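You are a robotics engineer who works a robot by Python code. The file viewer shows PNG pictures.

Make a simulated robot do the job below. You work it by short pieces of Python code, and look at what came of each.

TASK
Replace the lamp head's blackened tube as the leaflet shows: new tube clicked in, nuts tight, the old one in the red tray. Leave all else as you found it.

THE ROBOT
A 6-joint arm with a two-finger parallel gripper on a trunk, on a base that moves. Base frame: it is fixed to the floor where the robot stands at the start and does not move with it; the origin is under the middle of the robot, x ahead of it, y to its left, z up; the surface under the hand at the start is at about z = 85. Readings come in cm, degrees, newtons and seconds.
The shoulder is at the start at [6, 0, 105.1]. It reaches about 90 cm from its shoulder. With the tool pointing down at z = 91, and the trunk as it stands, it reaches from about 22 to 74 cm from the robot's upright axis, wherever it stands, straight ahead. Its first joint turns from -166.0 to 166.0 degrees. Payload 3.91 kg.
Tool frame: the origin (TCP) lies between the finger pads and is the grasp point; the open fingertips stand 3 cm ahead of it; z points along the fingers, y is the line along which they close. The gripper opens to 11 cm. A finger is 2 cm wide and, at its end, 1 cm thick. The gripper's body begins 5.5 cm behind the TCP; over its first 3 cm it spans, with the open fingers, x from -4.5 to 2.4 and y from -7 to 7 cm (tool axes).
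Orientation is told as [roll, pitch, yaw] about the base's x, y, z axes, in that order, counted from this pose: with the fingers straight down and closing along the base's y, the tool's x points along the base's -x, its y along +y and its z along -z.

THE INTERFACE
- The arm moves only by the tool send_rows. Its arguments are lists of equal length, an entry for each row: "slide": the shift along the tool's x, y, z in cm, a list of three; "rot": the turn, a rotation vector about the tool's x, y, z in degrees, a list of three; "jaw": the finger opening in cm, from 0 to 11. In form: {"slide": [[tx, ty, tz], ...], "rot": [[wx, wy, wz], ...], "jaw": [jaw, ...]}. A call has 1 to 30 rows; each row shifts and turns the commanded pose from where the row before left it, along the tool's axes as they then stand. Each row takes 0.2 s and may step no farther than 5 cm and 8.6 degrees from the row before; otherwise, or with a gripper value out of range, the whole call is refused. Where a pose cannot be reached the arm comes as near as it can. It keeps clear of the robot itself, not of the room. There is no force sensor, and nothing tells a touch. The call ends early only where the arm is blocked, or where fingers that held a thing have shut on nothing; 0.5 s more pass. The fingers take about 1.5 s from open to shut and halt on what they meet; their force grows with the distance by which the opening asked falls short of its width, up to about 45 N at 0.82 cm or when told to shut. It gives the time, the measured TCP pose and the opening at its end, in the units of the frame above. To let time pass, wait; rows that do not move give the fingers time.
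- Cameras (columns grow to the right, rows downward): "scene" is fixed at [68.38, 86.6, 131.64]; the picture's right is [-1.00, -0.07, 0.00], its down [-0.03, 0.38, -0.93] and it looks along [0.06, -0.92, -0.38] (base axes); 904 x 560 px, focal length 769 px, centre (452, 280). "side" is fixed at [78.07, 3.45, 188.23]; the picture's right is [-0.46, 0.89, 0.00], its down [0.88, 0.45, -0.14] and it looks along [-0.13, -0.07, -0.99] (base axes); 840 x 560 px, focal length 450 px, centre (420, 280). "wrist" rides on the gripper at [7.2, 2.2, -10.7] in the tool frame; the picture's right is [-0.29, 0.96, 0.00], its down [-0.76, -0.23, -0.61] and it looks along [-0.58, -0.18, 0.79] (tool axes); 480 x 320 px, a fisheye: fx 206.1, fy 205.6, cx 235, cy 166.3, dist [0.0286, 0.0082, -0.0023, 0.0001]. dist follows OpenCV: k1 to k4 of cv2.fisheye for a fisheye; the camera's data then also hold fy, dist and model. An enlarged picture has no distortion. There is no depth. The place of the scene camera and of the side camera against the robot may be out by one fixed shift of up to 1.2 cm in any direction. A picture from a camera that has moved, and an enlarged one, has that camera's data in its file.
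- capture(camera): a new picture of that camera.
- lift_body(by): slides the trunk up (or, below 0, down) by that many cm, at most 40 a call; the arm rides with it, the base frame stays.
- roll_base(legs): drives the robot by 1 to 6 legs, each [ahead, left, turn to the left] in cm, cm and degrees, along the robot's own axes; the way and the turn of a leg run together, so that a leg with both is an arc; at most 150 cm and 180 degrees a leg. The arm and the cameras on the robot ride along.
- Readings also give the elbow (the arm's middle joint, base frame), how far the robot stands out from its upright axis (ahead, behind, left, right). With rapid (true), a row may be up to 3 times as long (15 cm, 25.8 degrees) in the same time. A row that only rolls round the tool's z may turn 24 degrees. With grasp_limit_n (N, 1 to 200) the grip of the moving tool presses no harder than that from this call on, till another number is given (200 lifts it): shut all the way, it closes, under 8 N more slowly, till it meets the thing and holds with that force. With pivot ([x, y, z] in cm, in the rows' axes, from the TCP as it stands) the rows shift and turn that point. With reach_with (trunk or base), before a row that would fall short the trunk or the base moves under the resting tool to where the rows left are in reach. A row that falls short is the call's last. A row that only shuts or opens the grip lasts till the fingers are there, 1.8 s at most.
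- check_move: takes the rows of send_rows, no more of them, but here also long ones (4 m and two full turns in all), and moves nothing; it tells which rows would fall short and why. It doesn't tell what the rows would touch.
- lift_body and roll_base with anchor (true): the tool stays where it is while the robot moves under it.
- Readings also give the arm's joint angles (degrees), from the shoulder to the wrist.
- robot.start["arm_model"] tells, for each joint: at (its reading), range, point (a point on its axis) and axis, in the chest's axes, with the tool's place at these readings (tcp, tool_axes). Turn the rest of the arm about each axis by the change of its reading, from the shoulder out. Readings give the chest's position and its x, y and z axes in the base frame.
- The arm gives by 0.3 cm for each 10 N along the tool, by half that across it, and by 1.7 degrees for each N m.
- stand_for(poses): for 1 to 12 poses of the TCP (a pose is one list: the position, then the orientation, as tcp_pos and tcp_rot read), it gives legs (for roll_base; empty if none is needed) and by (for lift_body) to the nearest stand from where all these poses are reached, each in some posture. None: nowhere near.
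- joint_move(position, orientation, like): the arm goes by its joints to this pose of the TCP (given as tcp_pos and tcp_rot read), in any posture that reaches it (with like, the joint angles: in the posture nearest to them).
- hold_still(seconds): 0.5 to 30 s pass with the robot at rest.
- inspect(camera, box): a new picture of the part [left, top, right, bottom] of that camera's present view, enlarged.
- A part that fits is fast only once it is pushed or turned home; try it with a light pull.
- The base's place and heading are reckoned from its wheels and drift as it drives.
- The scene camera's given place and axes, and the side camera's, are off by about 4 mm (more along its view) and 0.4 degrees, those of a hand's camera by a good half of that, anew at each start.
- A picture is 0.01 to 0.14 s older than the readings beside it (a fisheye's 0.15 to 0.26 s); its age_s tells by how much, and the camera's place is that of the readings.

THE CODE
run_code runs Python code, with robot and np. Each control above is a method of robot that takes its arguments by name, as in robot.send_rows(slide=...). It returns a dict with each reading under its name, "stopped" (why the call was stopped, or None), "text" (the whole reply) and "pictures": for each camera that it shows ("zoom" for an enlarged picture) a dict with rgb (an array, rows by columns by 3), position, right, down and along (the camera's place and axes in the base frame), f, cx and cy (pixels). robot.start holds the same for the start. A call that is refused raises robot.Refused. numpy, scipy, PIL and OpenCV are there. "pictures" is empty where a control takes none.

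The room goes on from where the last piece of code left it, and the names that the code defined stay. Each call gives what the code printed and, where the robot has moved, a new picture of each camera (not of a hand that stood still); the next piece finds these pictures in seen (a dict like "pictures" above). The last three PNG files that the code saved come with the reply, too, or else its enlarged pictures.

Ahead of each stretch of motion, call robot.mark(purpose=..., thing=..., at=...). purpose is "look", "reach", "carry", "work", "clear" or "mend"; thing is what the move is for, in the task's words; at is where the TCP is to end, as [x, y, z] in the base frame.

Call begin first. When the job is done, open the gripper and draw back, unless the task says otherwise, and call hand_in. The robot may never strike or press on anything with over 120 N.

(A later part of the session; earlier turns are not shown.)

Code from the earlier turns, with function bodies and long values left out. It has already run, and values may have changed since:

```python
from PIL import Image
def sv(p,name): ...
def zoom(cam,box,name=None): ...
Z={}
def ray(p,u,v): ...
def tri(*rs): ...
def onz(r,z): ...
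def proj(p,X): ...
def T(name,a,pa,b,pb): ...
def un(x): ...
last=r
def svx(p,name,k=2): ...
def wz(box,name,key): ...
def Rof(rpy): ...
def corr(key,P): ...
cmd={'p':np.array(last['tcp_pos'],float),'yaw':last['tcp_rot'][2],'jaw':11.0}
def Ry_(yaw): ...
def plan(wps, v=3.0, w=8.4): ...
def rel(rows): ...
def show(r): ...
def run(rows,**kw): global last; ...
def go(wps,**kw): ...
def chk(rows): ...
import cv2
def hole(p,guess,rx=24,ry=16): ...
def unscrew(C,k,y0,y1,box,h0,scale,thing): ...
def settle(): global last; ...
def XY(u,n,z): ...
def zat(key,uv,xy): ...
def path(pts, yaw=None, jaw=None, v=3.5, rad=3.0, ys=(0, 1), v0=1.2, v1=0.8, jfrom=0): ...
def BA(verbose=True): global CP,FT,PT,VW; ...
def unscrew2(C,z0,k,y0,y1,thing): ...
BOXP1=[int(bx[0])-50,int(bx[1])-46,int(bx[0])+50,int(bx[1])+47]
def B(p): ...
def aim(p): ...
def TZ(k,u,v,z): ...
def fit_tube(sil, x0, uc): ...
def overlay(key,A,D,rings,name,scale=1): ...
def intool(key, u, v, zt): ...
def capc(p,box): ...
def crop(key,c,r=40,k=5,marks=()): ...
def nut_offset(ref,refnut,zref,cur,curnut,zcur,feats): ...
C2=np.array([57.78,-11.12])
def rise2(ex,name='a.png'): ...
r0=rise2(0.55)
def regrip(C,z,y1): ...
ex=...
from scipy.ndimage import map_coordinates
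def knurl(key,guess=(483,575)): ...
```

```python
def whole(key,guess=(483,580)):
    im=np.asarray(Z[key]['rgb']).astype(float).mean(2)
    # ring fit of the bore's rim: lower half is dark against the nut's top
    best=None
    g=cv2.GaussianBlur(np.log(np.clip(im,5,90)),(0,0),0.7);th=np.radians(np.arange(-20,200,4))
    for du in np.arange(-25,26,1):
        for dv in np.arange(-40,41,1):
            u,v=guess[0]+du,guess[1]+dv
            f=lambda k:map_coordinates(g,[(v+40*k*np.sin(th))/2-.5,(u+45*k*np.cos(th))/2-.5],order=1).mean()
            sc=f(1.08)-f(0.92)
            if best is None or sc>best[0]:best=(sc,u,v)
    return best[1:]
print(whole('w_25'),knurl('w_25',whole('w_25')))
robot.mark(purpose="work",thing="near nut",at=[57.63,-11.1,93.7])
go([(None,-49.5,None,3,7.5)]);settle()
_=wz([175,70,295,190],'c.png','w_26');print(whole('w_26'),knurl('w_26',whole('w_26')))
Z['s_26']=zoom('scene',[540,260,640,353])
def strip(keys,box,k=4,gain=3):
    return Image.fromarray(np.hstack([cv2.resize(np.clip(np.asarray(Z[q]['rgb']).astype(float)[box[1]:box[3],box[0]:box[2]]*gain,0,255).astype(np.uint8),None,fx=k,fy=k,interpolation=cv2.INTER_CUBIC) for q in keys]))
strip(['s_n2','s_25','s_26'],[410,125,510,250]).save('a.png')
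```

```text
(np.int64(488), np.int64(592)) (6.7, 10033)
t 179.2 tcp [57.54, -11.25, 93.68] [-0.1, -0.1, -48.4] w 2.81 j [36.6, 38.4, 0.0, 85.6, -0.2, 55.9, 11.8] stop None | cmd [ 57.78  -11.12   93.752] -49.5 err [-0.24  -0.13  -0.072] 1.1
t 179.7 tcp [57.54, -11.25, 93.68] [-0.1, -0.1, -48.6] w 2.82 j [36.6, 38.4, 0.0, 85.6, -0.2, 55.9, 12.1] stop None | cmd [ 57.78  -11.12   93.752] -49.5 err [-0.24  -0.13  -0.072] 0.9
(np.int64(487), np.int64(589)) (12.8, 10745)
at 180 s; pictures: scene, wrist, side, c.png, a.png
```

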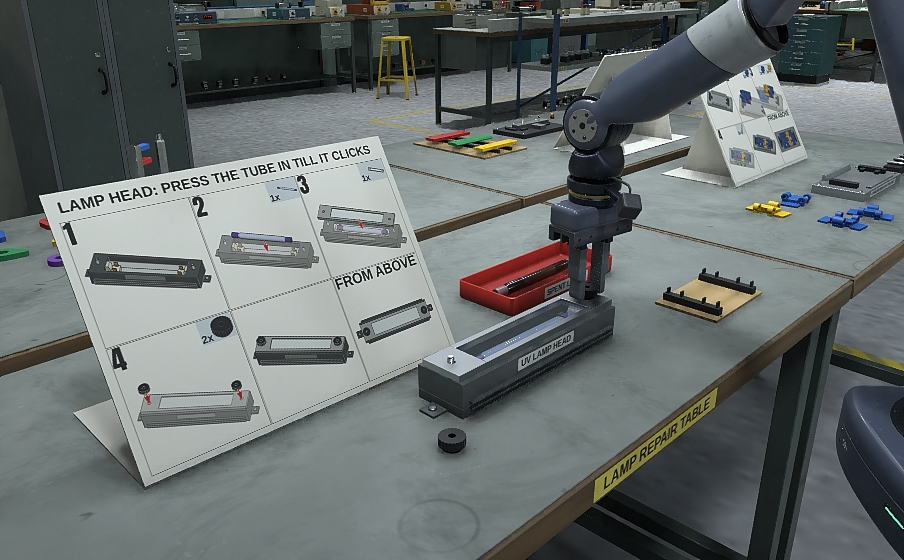

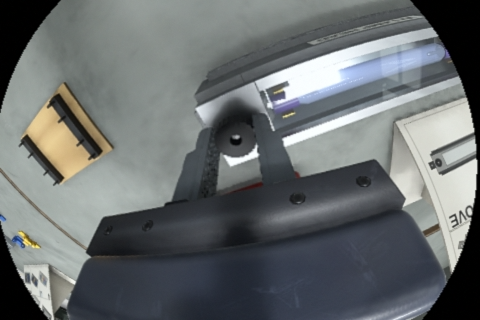

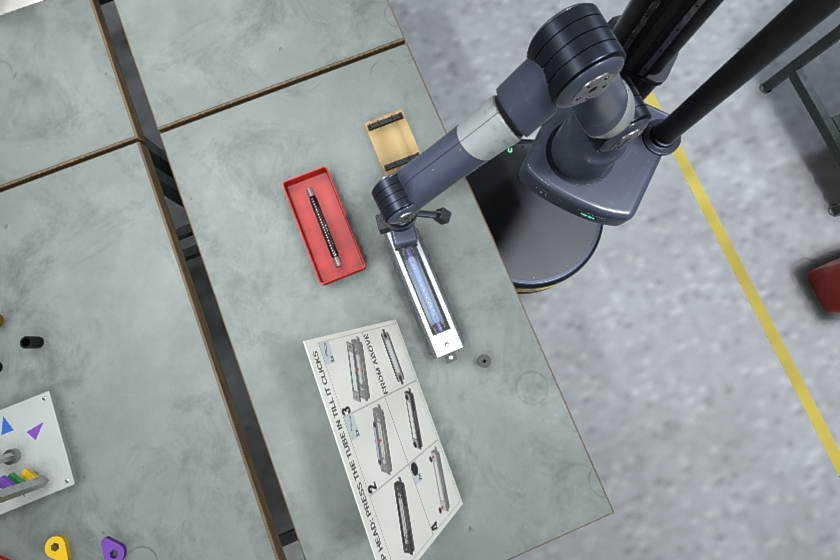

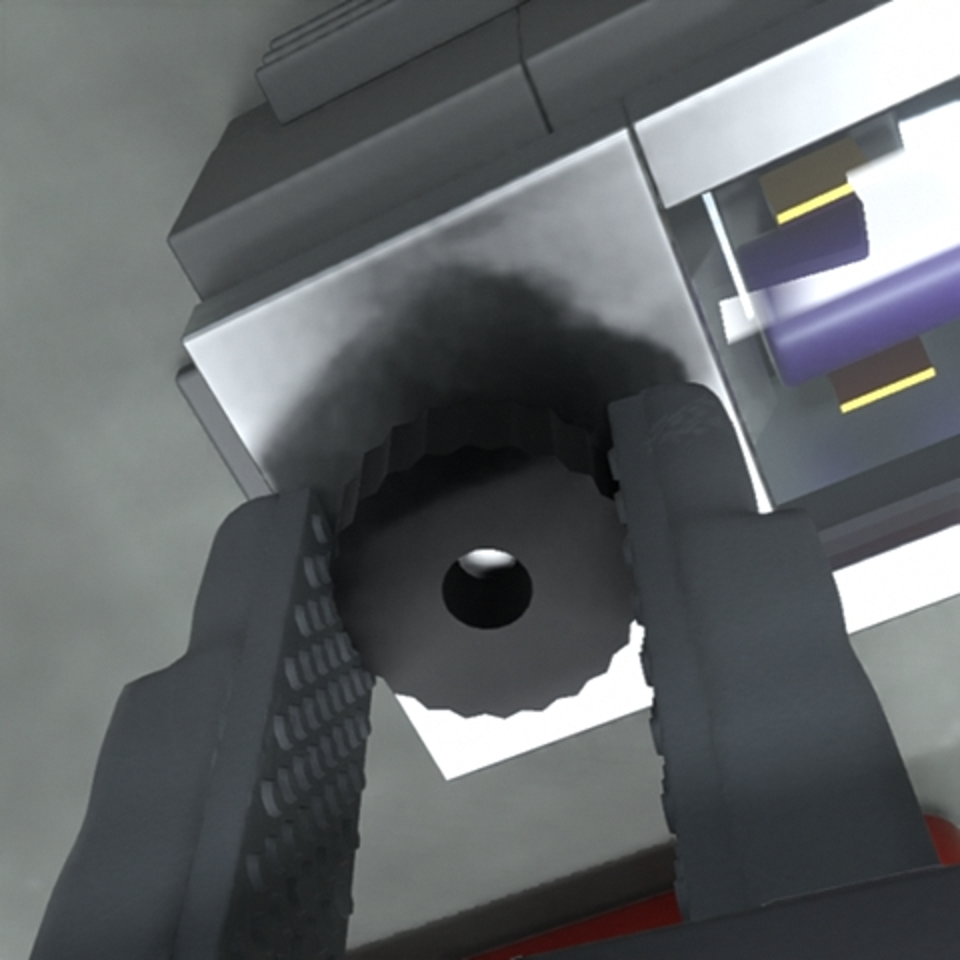

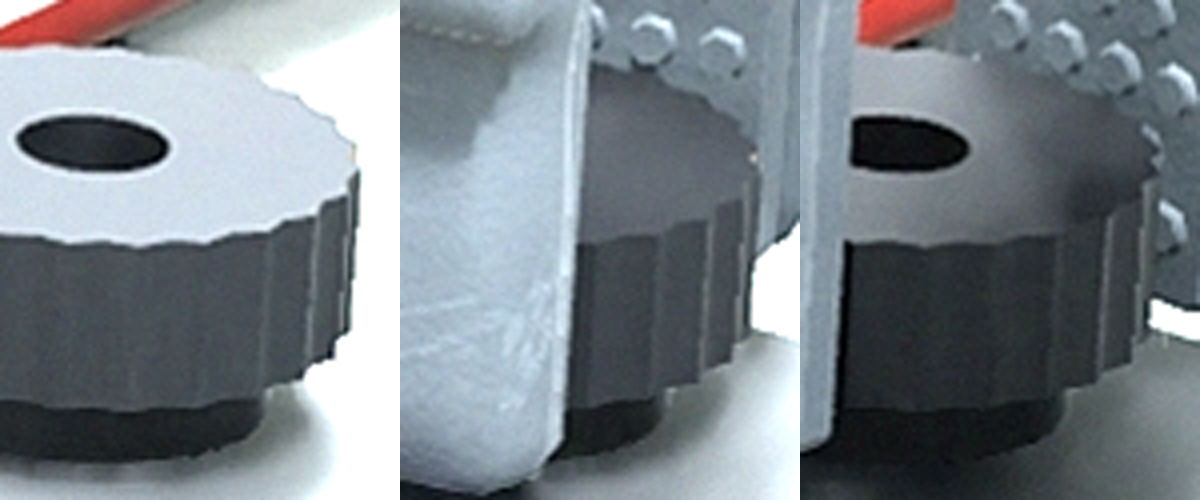

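```python
robot.mark(purpose="clear",thing="near nut",at=[57.63,-11.1,97.5])
go([(None,None,4.4)])
G1=np.array([74.2,18.02,88.5])
robot.mark(purpose="reach",thing="far nut",at=[73.96,18.1,88.4])
c=cmd['p']
rows=path([[c[0],c[1],97.8],[G1[0],G1[1],97.0],G1],yaw=88,rad=2.5,v=3.2,v1=0.6,ys=(0.0,0.95))
print(len(rows));run(rows);settle()
_=wz([175,70,295,190],'a.png','w_27')
hh=whole('w_27');print(hh,intool('w_27',*hh,last['tcp_pos'][2]-86.64))
Z['s_27']=zoom('scene',BOXP1,'b.png')
print(rise2(0,'c.png'))
```

```text
t 180.2 tcp [57.63, -11.14, 93.8] [-0.1, -0.1, -49.3] w 4.43 j [36.5, 38.4, 0.0, 85.6, -0.2, 56.0, 12.7] stop None | cmd [ 57.78  -11.12   93.752] -49.5 err [-0.15  -0.02   0.048] 0.2
18
t 184.2 tcp [73.98, 18.17, 88.47] [0.3, -0.2, 88.1] w 4.43 j [-1.5, 52.5, 0.0, 70.3, 0.3, 57.5, -86.8] stop None | cmd [74.2  18.02 88.5 ] 88.0 err [-0.22  0.15 -0.03] 0.1
t 184.7 tcp [73.96, 18.17, 88.49] [0.3, -0.2, 88.0] w 4.43 j [-1.5, 52.4, 0.0, 70.3, 0.3, 57.5, -86.7] stop None | cmd [74.2  18.02 88.5 ] 88.0 err [-0.24  0.15 -0.01] 0.0
(np.int64(474), np.int64(575)) [ 0.135 -0.042  1.85 ]
hole [434.258 161.196 399.274] rise -0.004
-0.0035303226845564183
at 185 s; pictures: scene, wrist, side, a.png, b.png, c.png
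```

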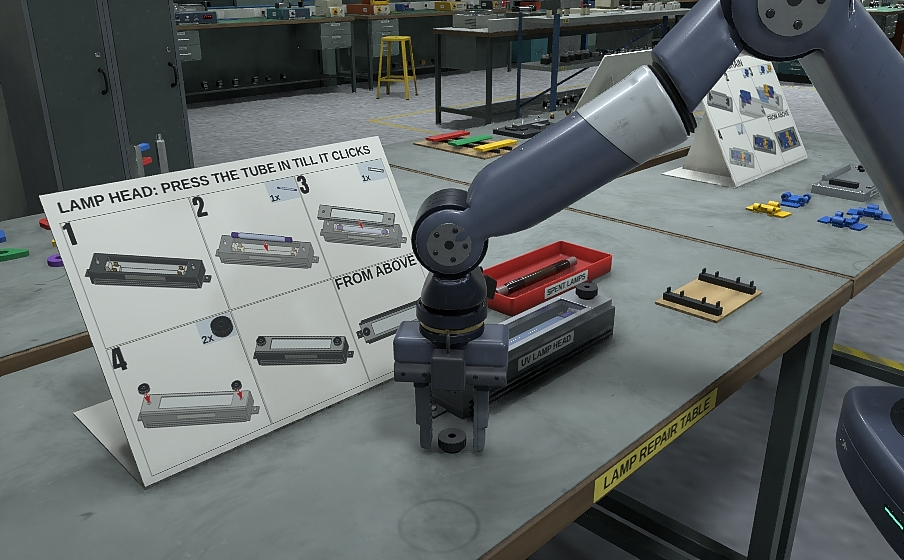

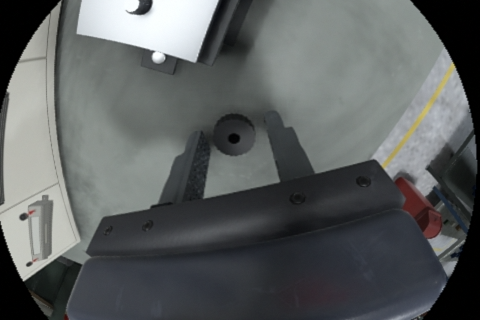

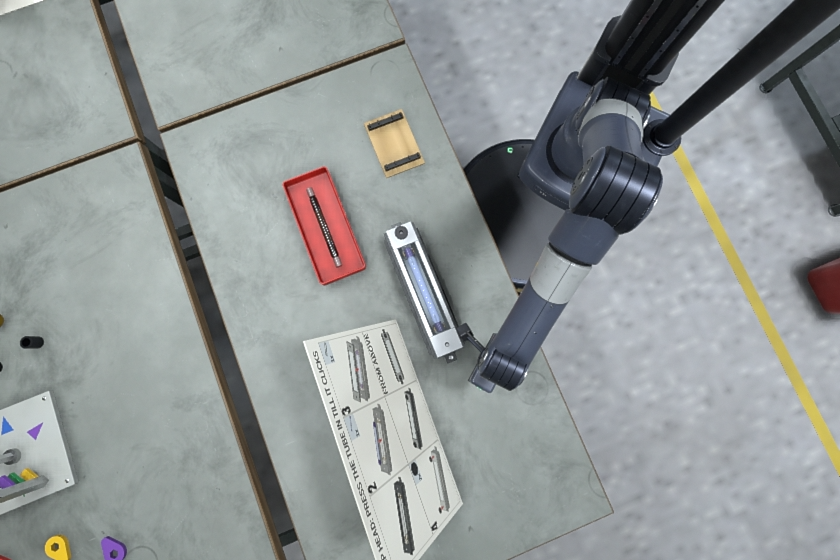

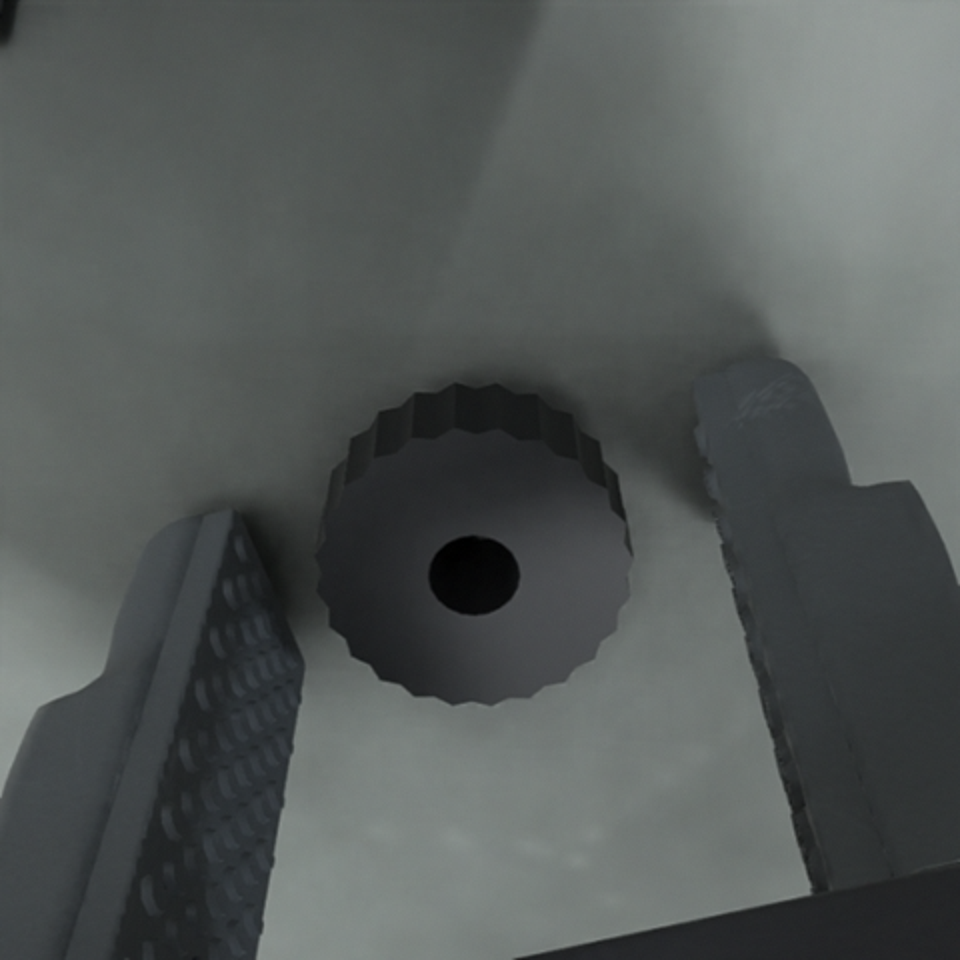

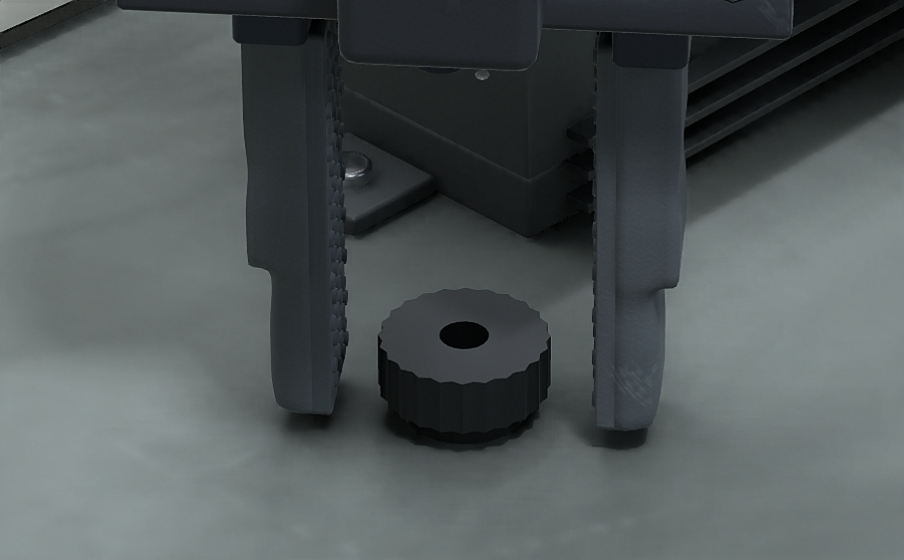

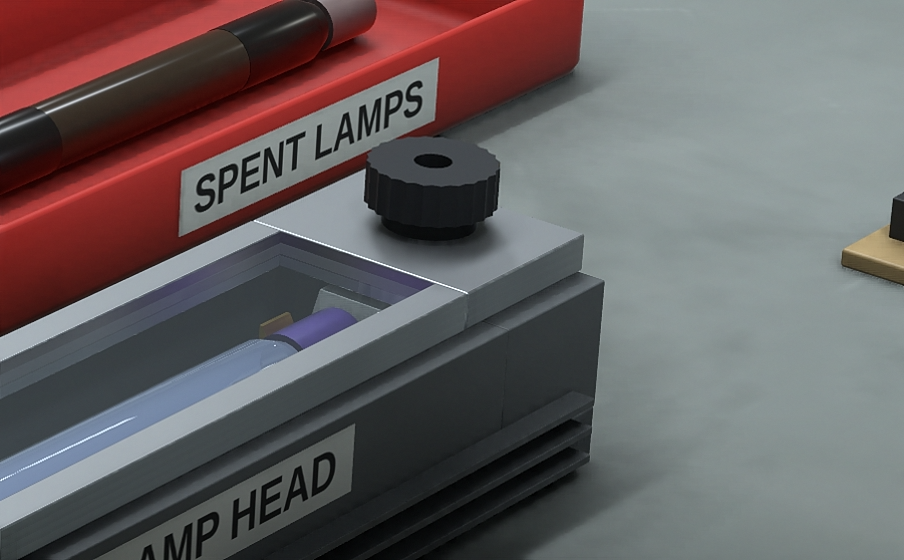

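```python
r=go([(cmd['p']+[0.05,-0.06,0.0],None,3.7),(None,None,0.0)])
assert 2.6<r['width']<3.1
C1=np.array([74.93,8.8])
robot.mark(purpose="carry",thing="far nut",at=[74.72,8.94,94.2])
c=cmd['p']
rows=path([[c[0],c[1],97.0],[C1[0],C1[1],97.0],[C1[0],C1[1],94.9]],yaw=127,rad=2.0,v=2.5,v1=0.4)
run(rows);settle()
_=wz([175,70,295,190],'a.png','w_28')
Z['s_28']=zoom('scene',[410,330,510,423],'b.png')
print(hole(Z['s_n1'],(396,122),30,20),hole(Z['s_28'],(398,66),22,18),whole('w_28'))
print(proj(corr('s_n1',CP),PT['n1']),proj(corr('s_n1',CP),PT['n1']+[0,0,1]))
```

```text
t 185.7 tcp [73.96, 18.15, 88.34] [-0.1, -0.2, 87.9] w 2.82 j [-1.4, 52.3, 0.0, 70.6, 0.2, 56.9, -86.8] stop None | cmd [74.25 17.96 88.5 ] 88.0 err [-0.29  0.19 -0.16] -0.1
t 188.2 tcp [74.74, 8.82, 94.68] [-0.2, 0.0, 127.0] w 2.82 j [8.2, 48.5, 0.0, 65.0, 0.0, 66.5, -135.3] stop None | cmd [74.93  8.8  94.9 ] 127.0 err [-0.19  0.02 -0.22] 0.0
t 188.7 tcp [74.73, 8.92, 94.88] [-0.1, 0.0, 127.0] w 2.82 j [8.2, 48.4, 0.0, 65.1, 0.0, 66.5, -135.3] stop None | cmd [74.93  8.8  94.9 ] 127.0 err [-0.2   0.12 -0.02] 0.0
[396.758 122.502 738.342] [399.8    65.895 708.308] (np.int64(486), np.int64(586))
[396.193 122.022] [396.066  74.059]
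at 189 s; pictures: scene, wrist, side, a.png, b.png
```

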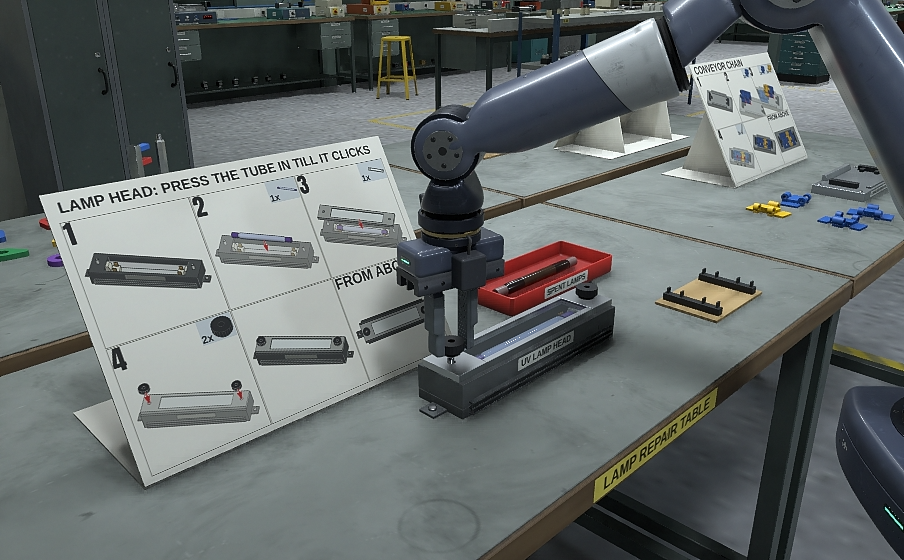

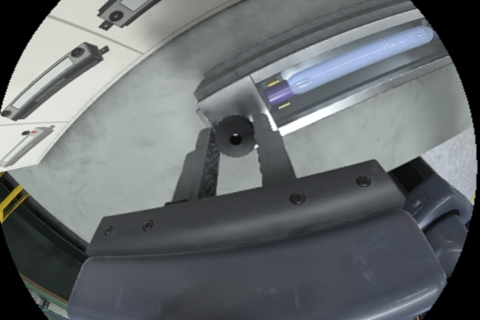

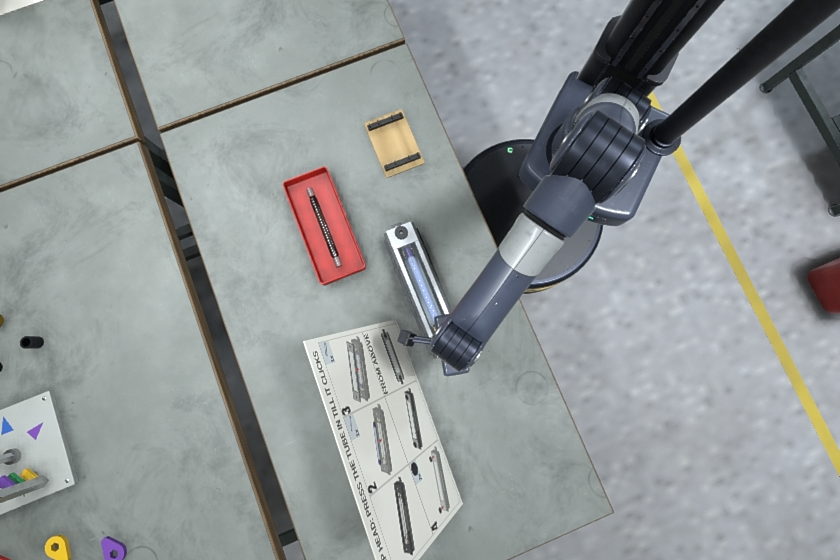

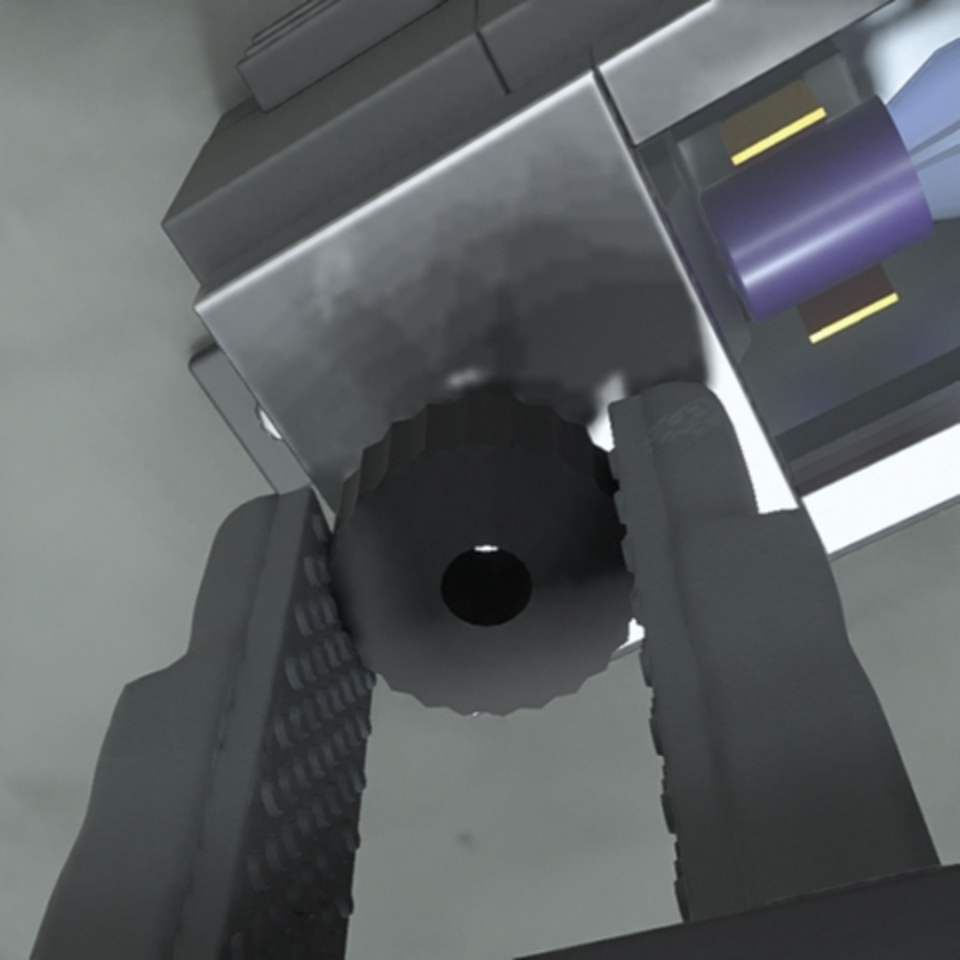

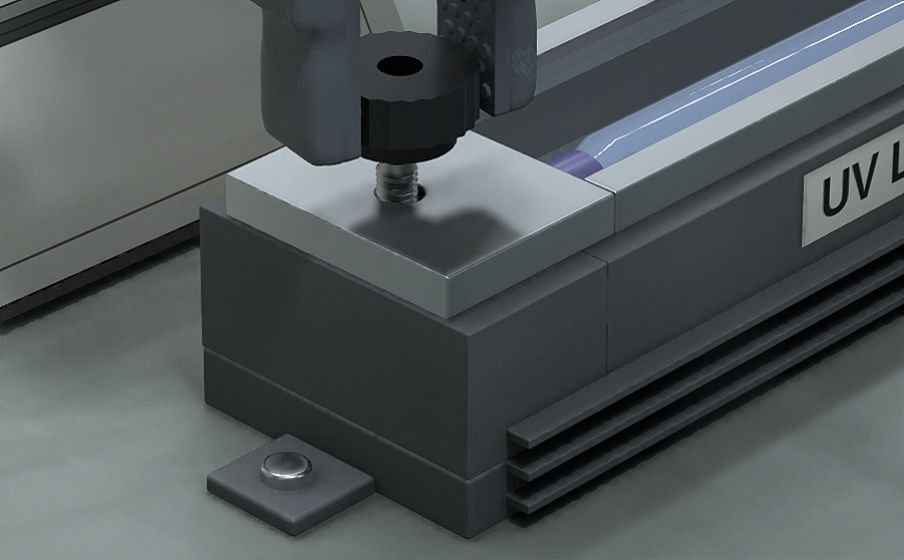

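```python
rise=(122.5-65.9)/48
print(rise,nut_offset('w_8',(487,551.5),91.935,'w_28',(486,586),91.935+rise,[((519,174),(162,225),89.52),((752,338),(478,33),89.52),((310,186),(189,365),85.5),((642,637),(812,340),89.07)]))
```

```text
pose fix [-0.032 -0.167 -0.018  0.093  0.163  0.152] res 0.8331084134748103
1.1791666666666665 [-0.074 -0.059  1.179]
at 189 s; pictures: none, as the robot has not moved
```

```python
def rise1(ex,name='a.png'):
    p=zoom('scene',[410,330,510,423],name);h=hole(p,(398,122.5-ex*48),22,18);r_=(122.5-h[1])/48;print('hole',h,'rise',round(r_,3));return r_
robot.mark(purpose="work",thing="far nut",at=[74.72,8.94,94.0])
go([([C1[0]+0.06,C1[1]+0.05,94.03],None,None,0.3)])
ex=rise1(0.5)
assert ex<0.6
go([(None,-172,None)])
C1=np.array([74.95,8.85]);step=299/360*0.125
for k in range(1,5):
    ex-=step
    robot.mark(purpose="work",thing="far nut",at=[74.72,8.94,93.7+max(0,ex-0.11)])
    regrip(C1,93.83+ex,135);step=307/360*0.125
    rr=rise1(ex)
    assert abs(rr-ex)<0.05
    ex=rr
    if k<4: go([([C1[0],C1[1],cmd['p'][2]-0.1],135-8.3,None),(None,-172,None)])
_=wz([175,70,295,190],'c.png','w_29')
```

```text
t 189.4 tcp [74.76, 8.98, 94.14] [0.1, -0.2, 127.1] w 2.82 j [8.1, 49.2, 0.0, 64.9, 0.0, 66.0, -135.2] stop None | cmd [74.99  8.85 94.03] 127.0 err [-0.23  0.13  0.11] 0.1
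hole [396.976  98.722 706.784] rise 0.495
t 192.5 tcp [74.7, 9.03, 94.06] [0.2, 0.0, -172.0] w 2.82 j [8.1, 49.1, 0.0, 65.3, -0.1, 65.5, 163.9] stop None | cmd [74.99  8.85 94.03] -172.0 err [-0.29  0.18  0.03] 0.0
t 196.6 tcp [74.66, 9.08, 94.06] [0.5, 0.0, 135.2] w 2.81 j [7.9, 49.2, 0.0, 65.1, -0.3, 65.9, -143.1] stop None | cmd [74.95   8.85  94.222] 135.0 err [-0.29   0.23  -0.162] 0.2
hole [397.084 103.622 709.941] rise 0.393
t 200.0 tcp [74.64, 8.86, 93.93] [0.2, -0.3, -172.2] w 2.81 j [8.0, 49.2, 0.0, 65.3, -0.3, 65.7, 164.3] stop None | cmd [74.95   8.85  94.122] -172.0 err [-0.31   0.01  -0.192] -0.2
t 204.1 tcp [74.73, 9.08, 93.88] [0.3, -0.2, 135.2] w 2.84 j [8.0, 49.3, 0.0, 65.1, -0.2, 65.9, -143.2] stop None | cmd [74.95   8.85  94.117] 135.0 err [-0.22   0.23  -0.237] 0.2
hole [397.065 108.67  711.607] rise 0.288
t 207.8 tcp [74.71, 8.89, 93.86] [0.2, -0.1, -171.8] w 2.82 j [8.1, 49.1, 0.0, 65.6, -0.2, 65.2, 163.8] stop None | cmd [74.95   8.85  94.017] -172.0 err [-0.24   0.04  -0.157] 0.2
t 212.7 tcp [74.72, 8.95, 94.06] [0.3, -0.1, 135.1] w 2.87 j [8.0, 49.2, 0.0, 65.0, -0.2, 65.9, -143.1] stop None | cmd [74.95   8.85  94.012] 135.0 err [-0.23   0.1    0.048] 0.1
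hole [397.13  113.744 715.622] rise 0.182
t 215.9 tcp [74.77, 8.98, 93.96] [0.1, 0.1, -171.5] w 2.87 j [8.1, 49.1, 0.0, 65.5, -0.1, 65.2, 163.3] stop None | cmd [74.95   8.85  93.912] -172.0 err [-0.18   0.13   0.048] 0.5
t 220.1 tcp [74.78, 9.04, 93.86] [-0.1, 0.1, 135.3] w 2.86 j [8.1, 49.2, 0.0, 65.6, 0.1, 65.1, -143.6] stop None | cmd [74.95   8.85  93.906] 135.0 err [-0.17   0.19  -0.046] 0.3
hole [397.153 118.799 717.752] rise 0.077
at 220 s; pictures: scene, wrist, side, a.png, c.png
```

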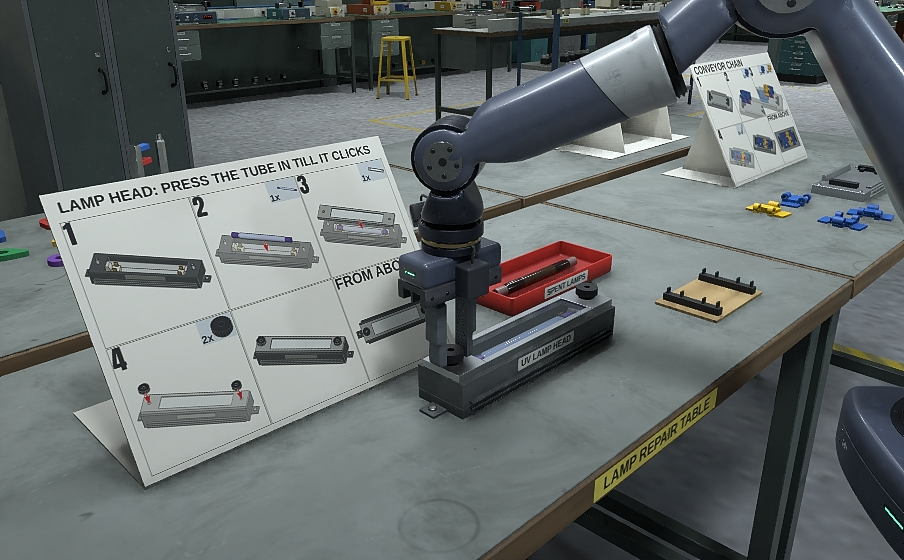

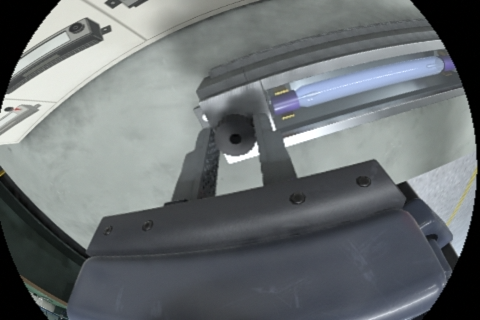

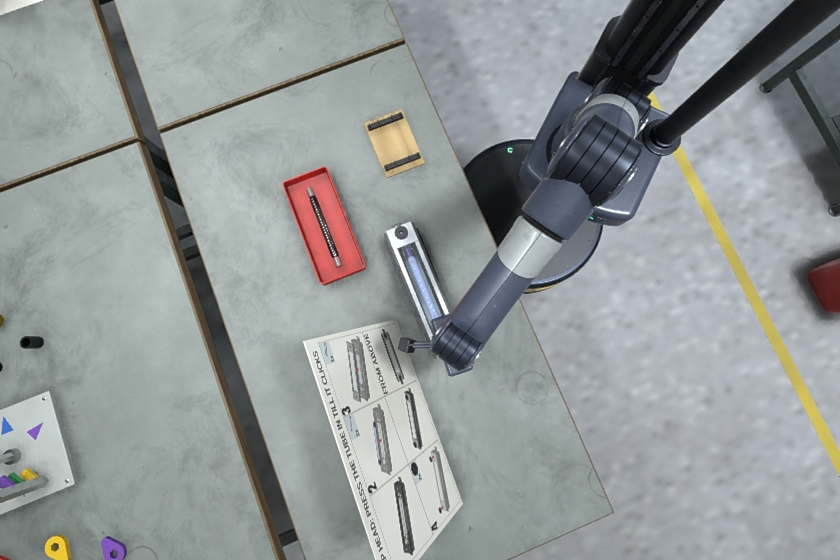

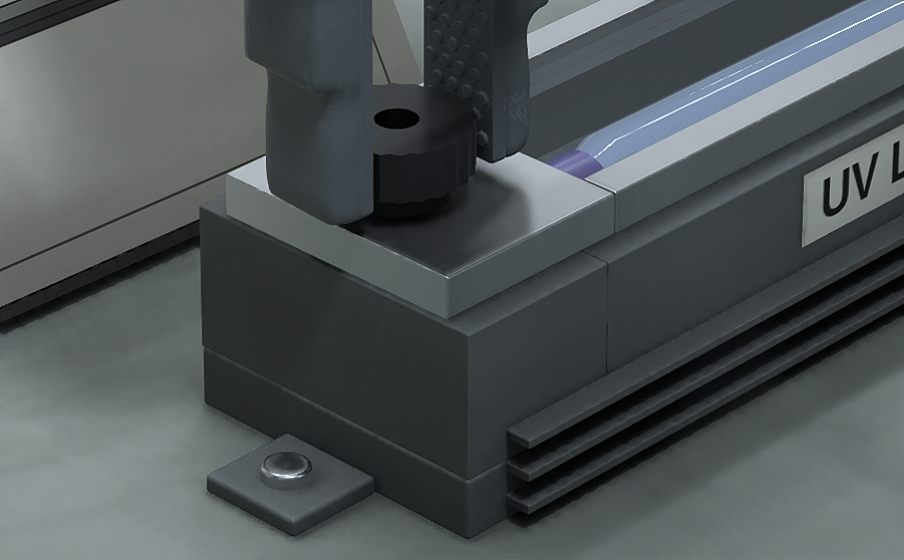

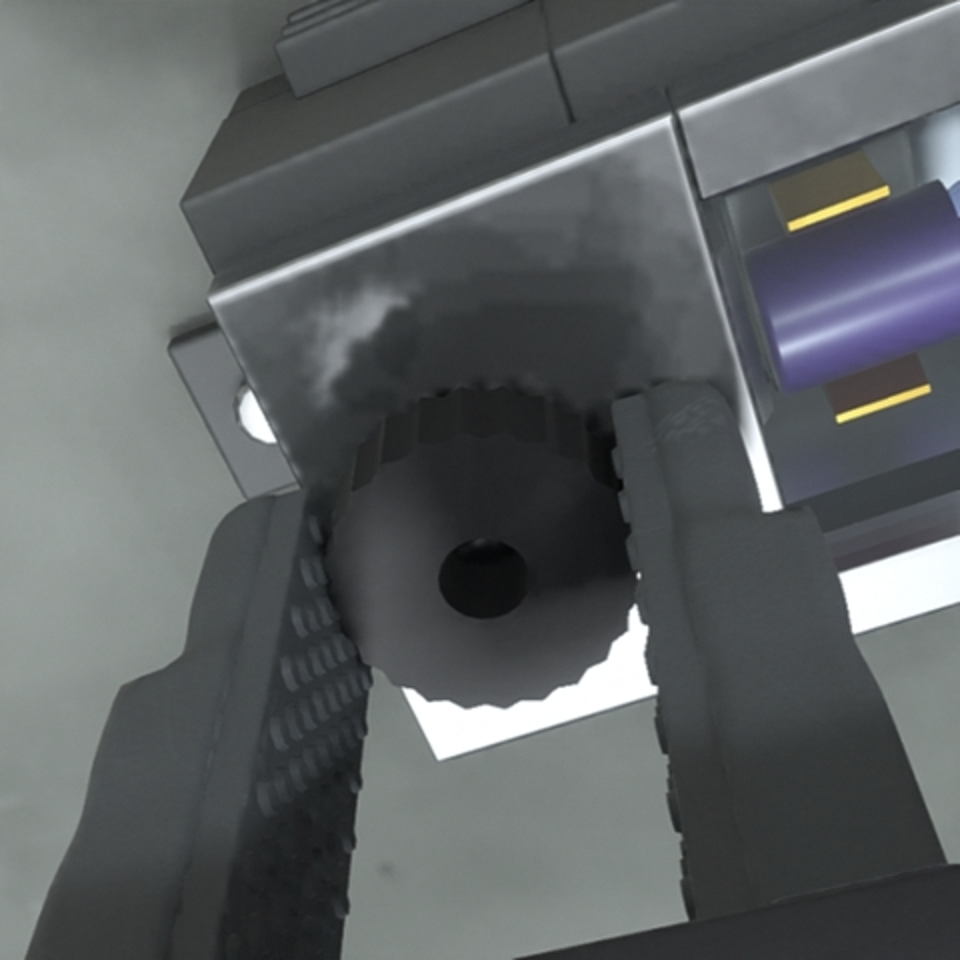

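```python
robot.mark(purpose="work",thing="far nut",at=[74.72,8.94,93.7])
go([([C1[0],C1[1],cmd['p'][2]-0.07],135-8.3,None),(None,-62,None),(None,-108,None,3,11.5)])
Z['s_30']=zoom('scene',[410,330,510,423])
go([(None,-130.5,None,3,7.5)]);settle()
Z['s_31']=zoom('scene',[410,330,510,423])
strip(['s_n1','s_30','s_31'],[330,80,480,235],k=3).save('b.png')
rise1(0)
_=wz([175,70,295,190],'c.png','w_31')
```

```text
t 223.2 tcp [74.64, 8.81, 93.63] [-0.1, -0.4, -107.5] w 2.86 j [8.1, 49.5, 0.0, 65.3, -0.3, 65.3, 99.4] stop None | cmd [74.95   8.85  93.836] -108.0 err [-0.31  -0.04  -0.206] 0.5
t 224.1 tcp [74.83, 8.92, 93.7] [-0.3, -0.3, -130.0] w 2.85 j [8.1, 49.5, 0.0, 65.2, 0.0, 65.5, 121.8] stop None | cmd [74.95   8.85  93.836] -130.5 err [-0.12   0.07  -0.136] 0.5
t 224.6 tcp [74.83, 8.92, 93.7] [-0.2, -0.2, -130.1] w 2.85 j [8.1, 49.5, 0.0, 65.2, 0.0, 65.5, 122.0] stop None | cmd [74.95   8.85  93.836] -130.5 err [-0.12   0.07  -0.136] 0.4
hole [396.416 122.653 699.068] rise -0.003
at 225 s; pictures: scene, wrist, side, b.png, a.png, c.png
```

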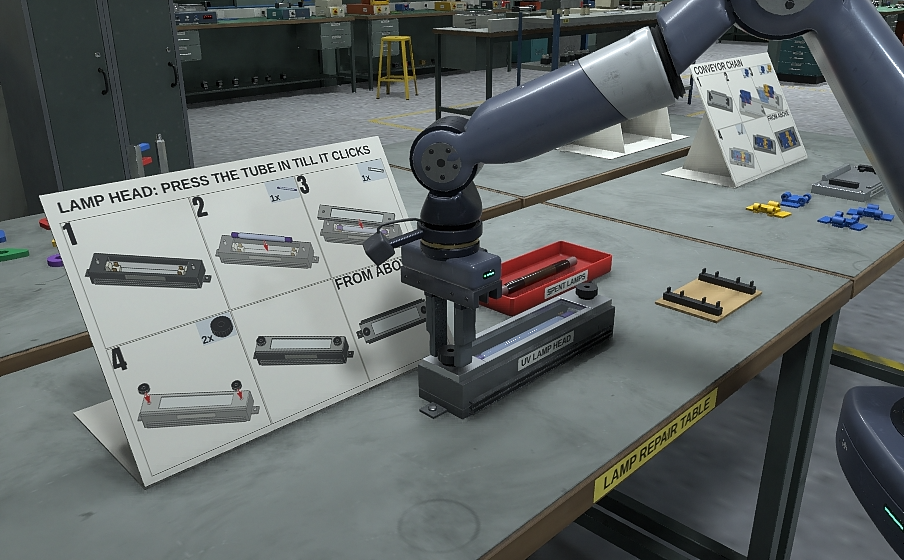

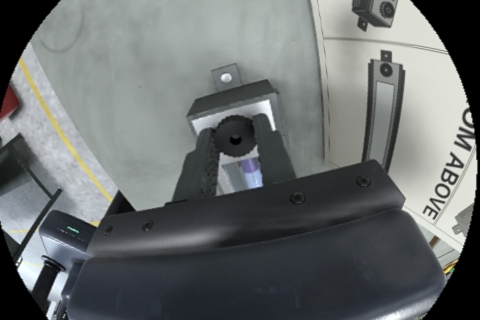

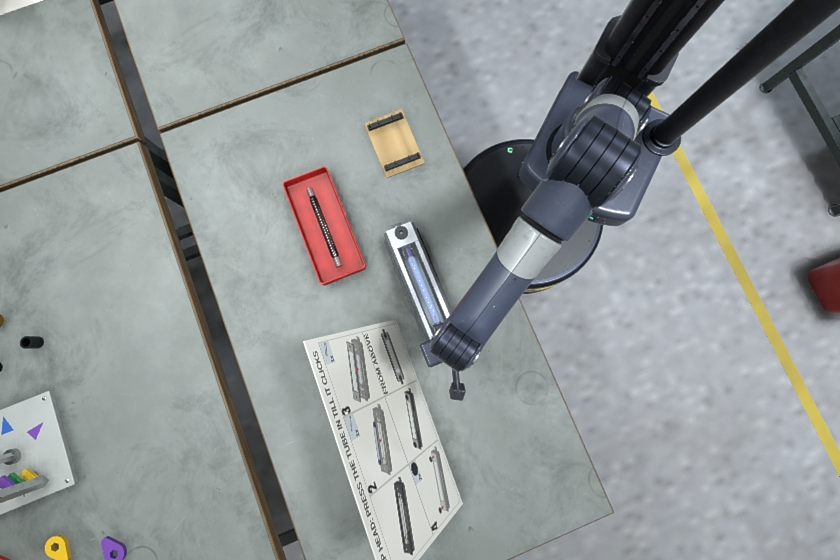

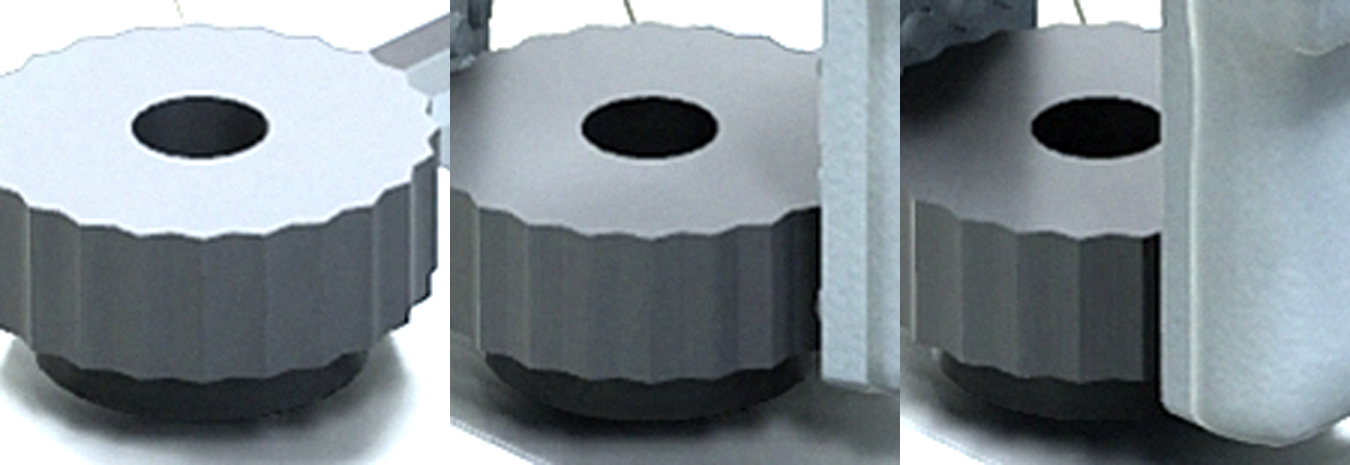

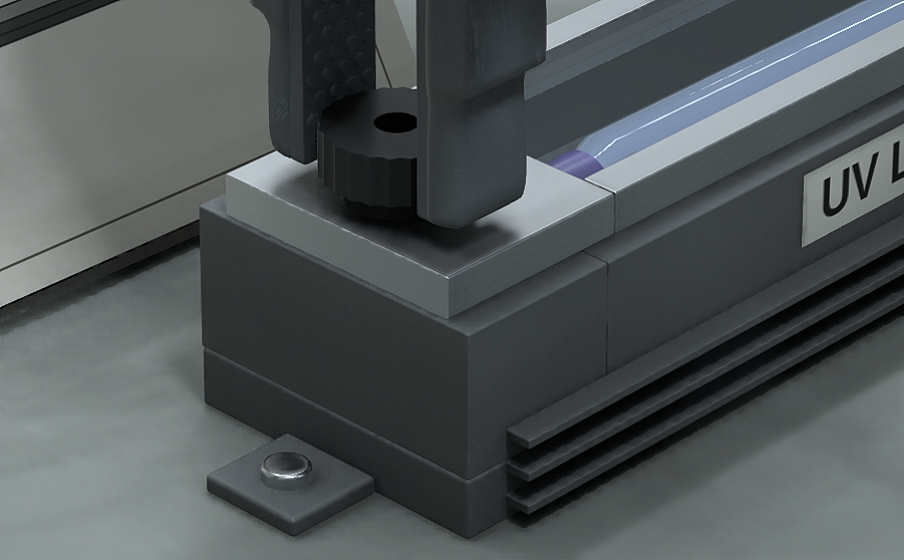

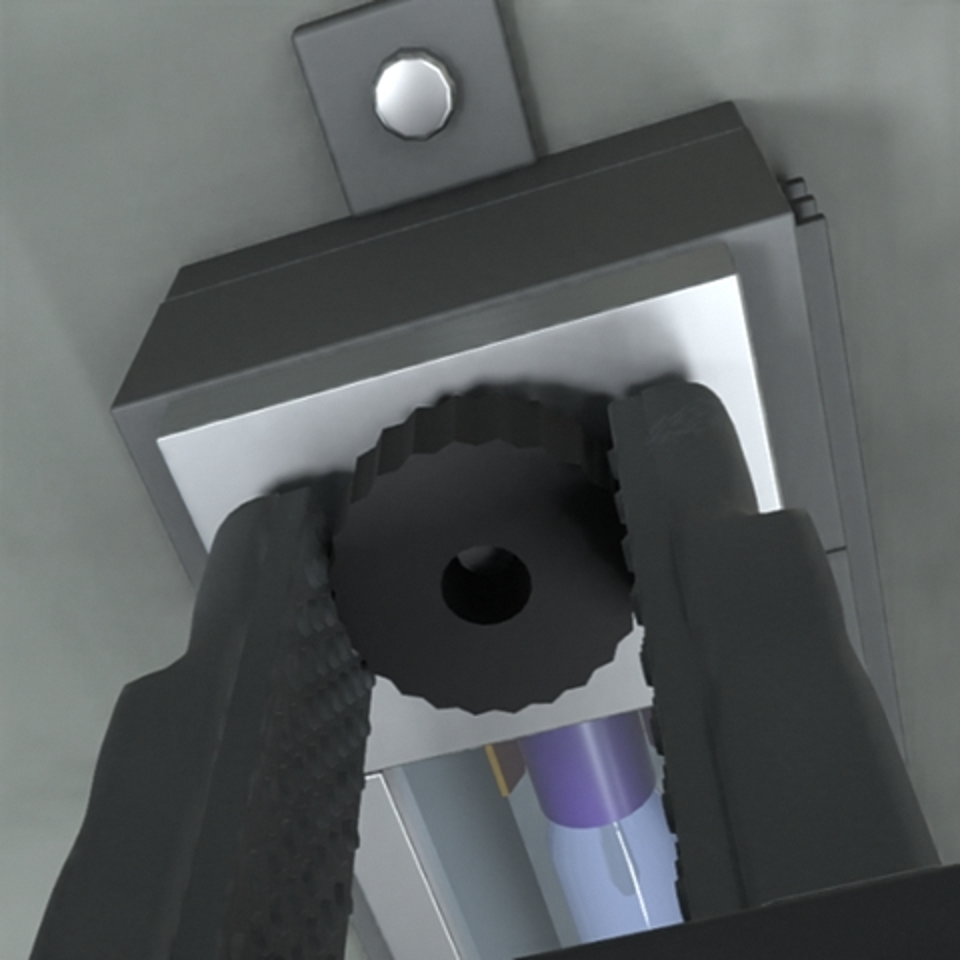

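```python
k0=knurl('w_31',whole('w_31'));y0=last['tcp_rot'][2]
robot.mark(purpose="work",thing="far nut",at=[74.72,8.94,93.7])
go([(None,-152,None,3,7.5)]);settle()
Z['s_32']=zoom('scene',[410,330,510,423])
strip(['s_30','s_31','s_32'],[305,80,455,235],k=3).save('b.png')
_=wz([175,70,295,190],'c.png','w_32')
k1=knurl('w_32',whole('w_32'));y1=last['tcp_rot'][2]
print(k0,k1,'hand turned',y0-y1,'knurl in hand',(k1[0]-k0[0])%15,'nut turned (mod 15)',((y0-y1)-(k1[0]-k0[0])+7.5)%15-7.5)
```

```text
t 225.5 tcp [74.8, 8.9, 93.71] [-0.1, -0.2, -150.9] w 2.88 j [8.1, 49.5, 0.0, 65.3, -0.1, 65.4, 142.9] stop None | cmd [74.95   8.85  93.836] -152.0 err [-0.15   0.05  -0.126] 1.1
t 226.0 tcp [74.8, 8.9, 93.71] [0.0, -0.2, -151.2] w 2.87 j [8.1, 49.5, 0.0, 65.2, -0.1, 65.5, 143.1] stop None | cmd [74.95   8.85  93.836] -152.0 err [-0.15   0.05  -0.126] 0.8
(2.0, 6312) (3.8, 6892) hand turned 21.099999999999994 knurl in hand 1.7999999999999998 nut turned (mod 15) 4.299999999999994
at 226 s; pictures: scene, wrist, side, b.png, c.png
```

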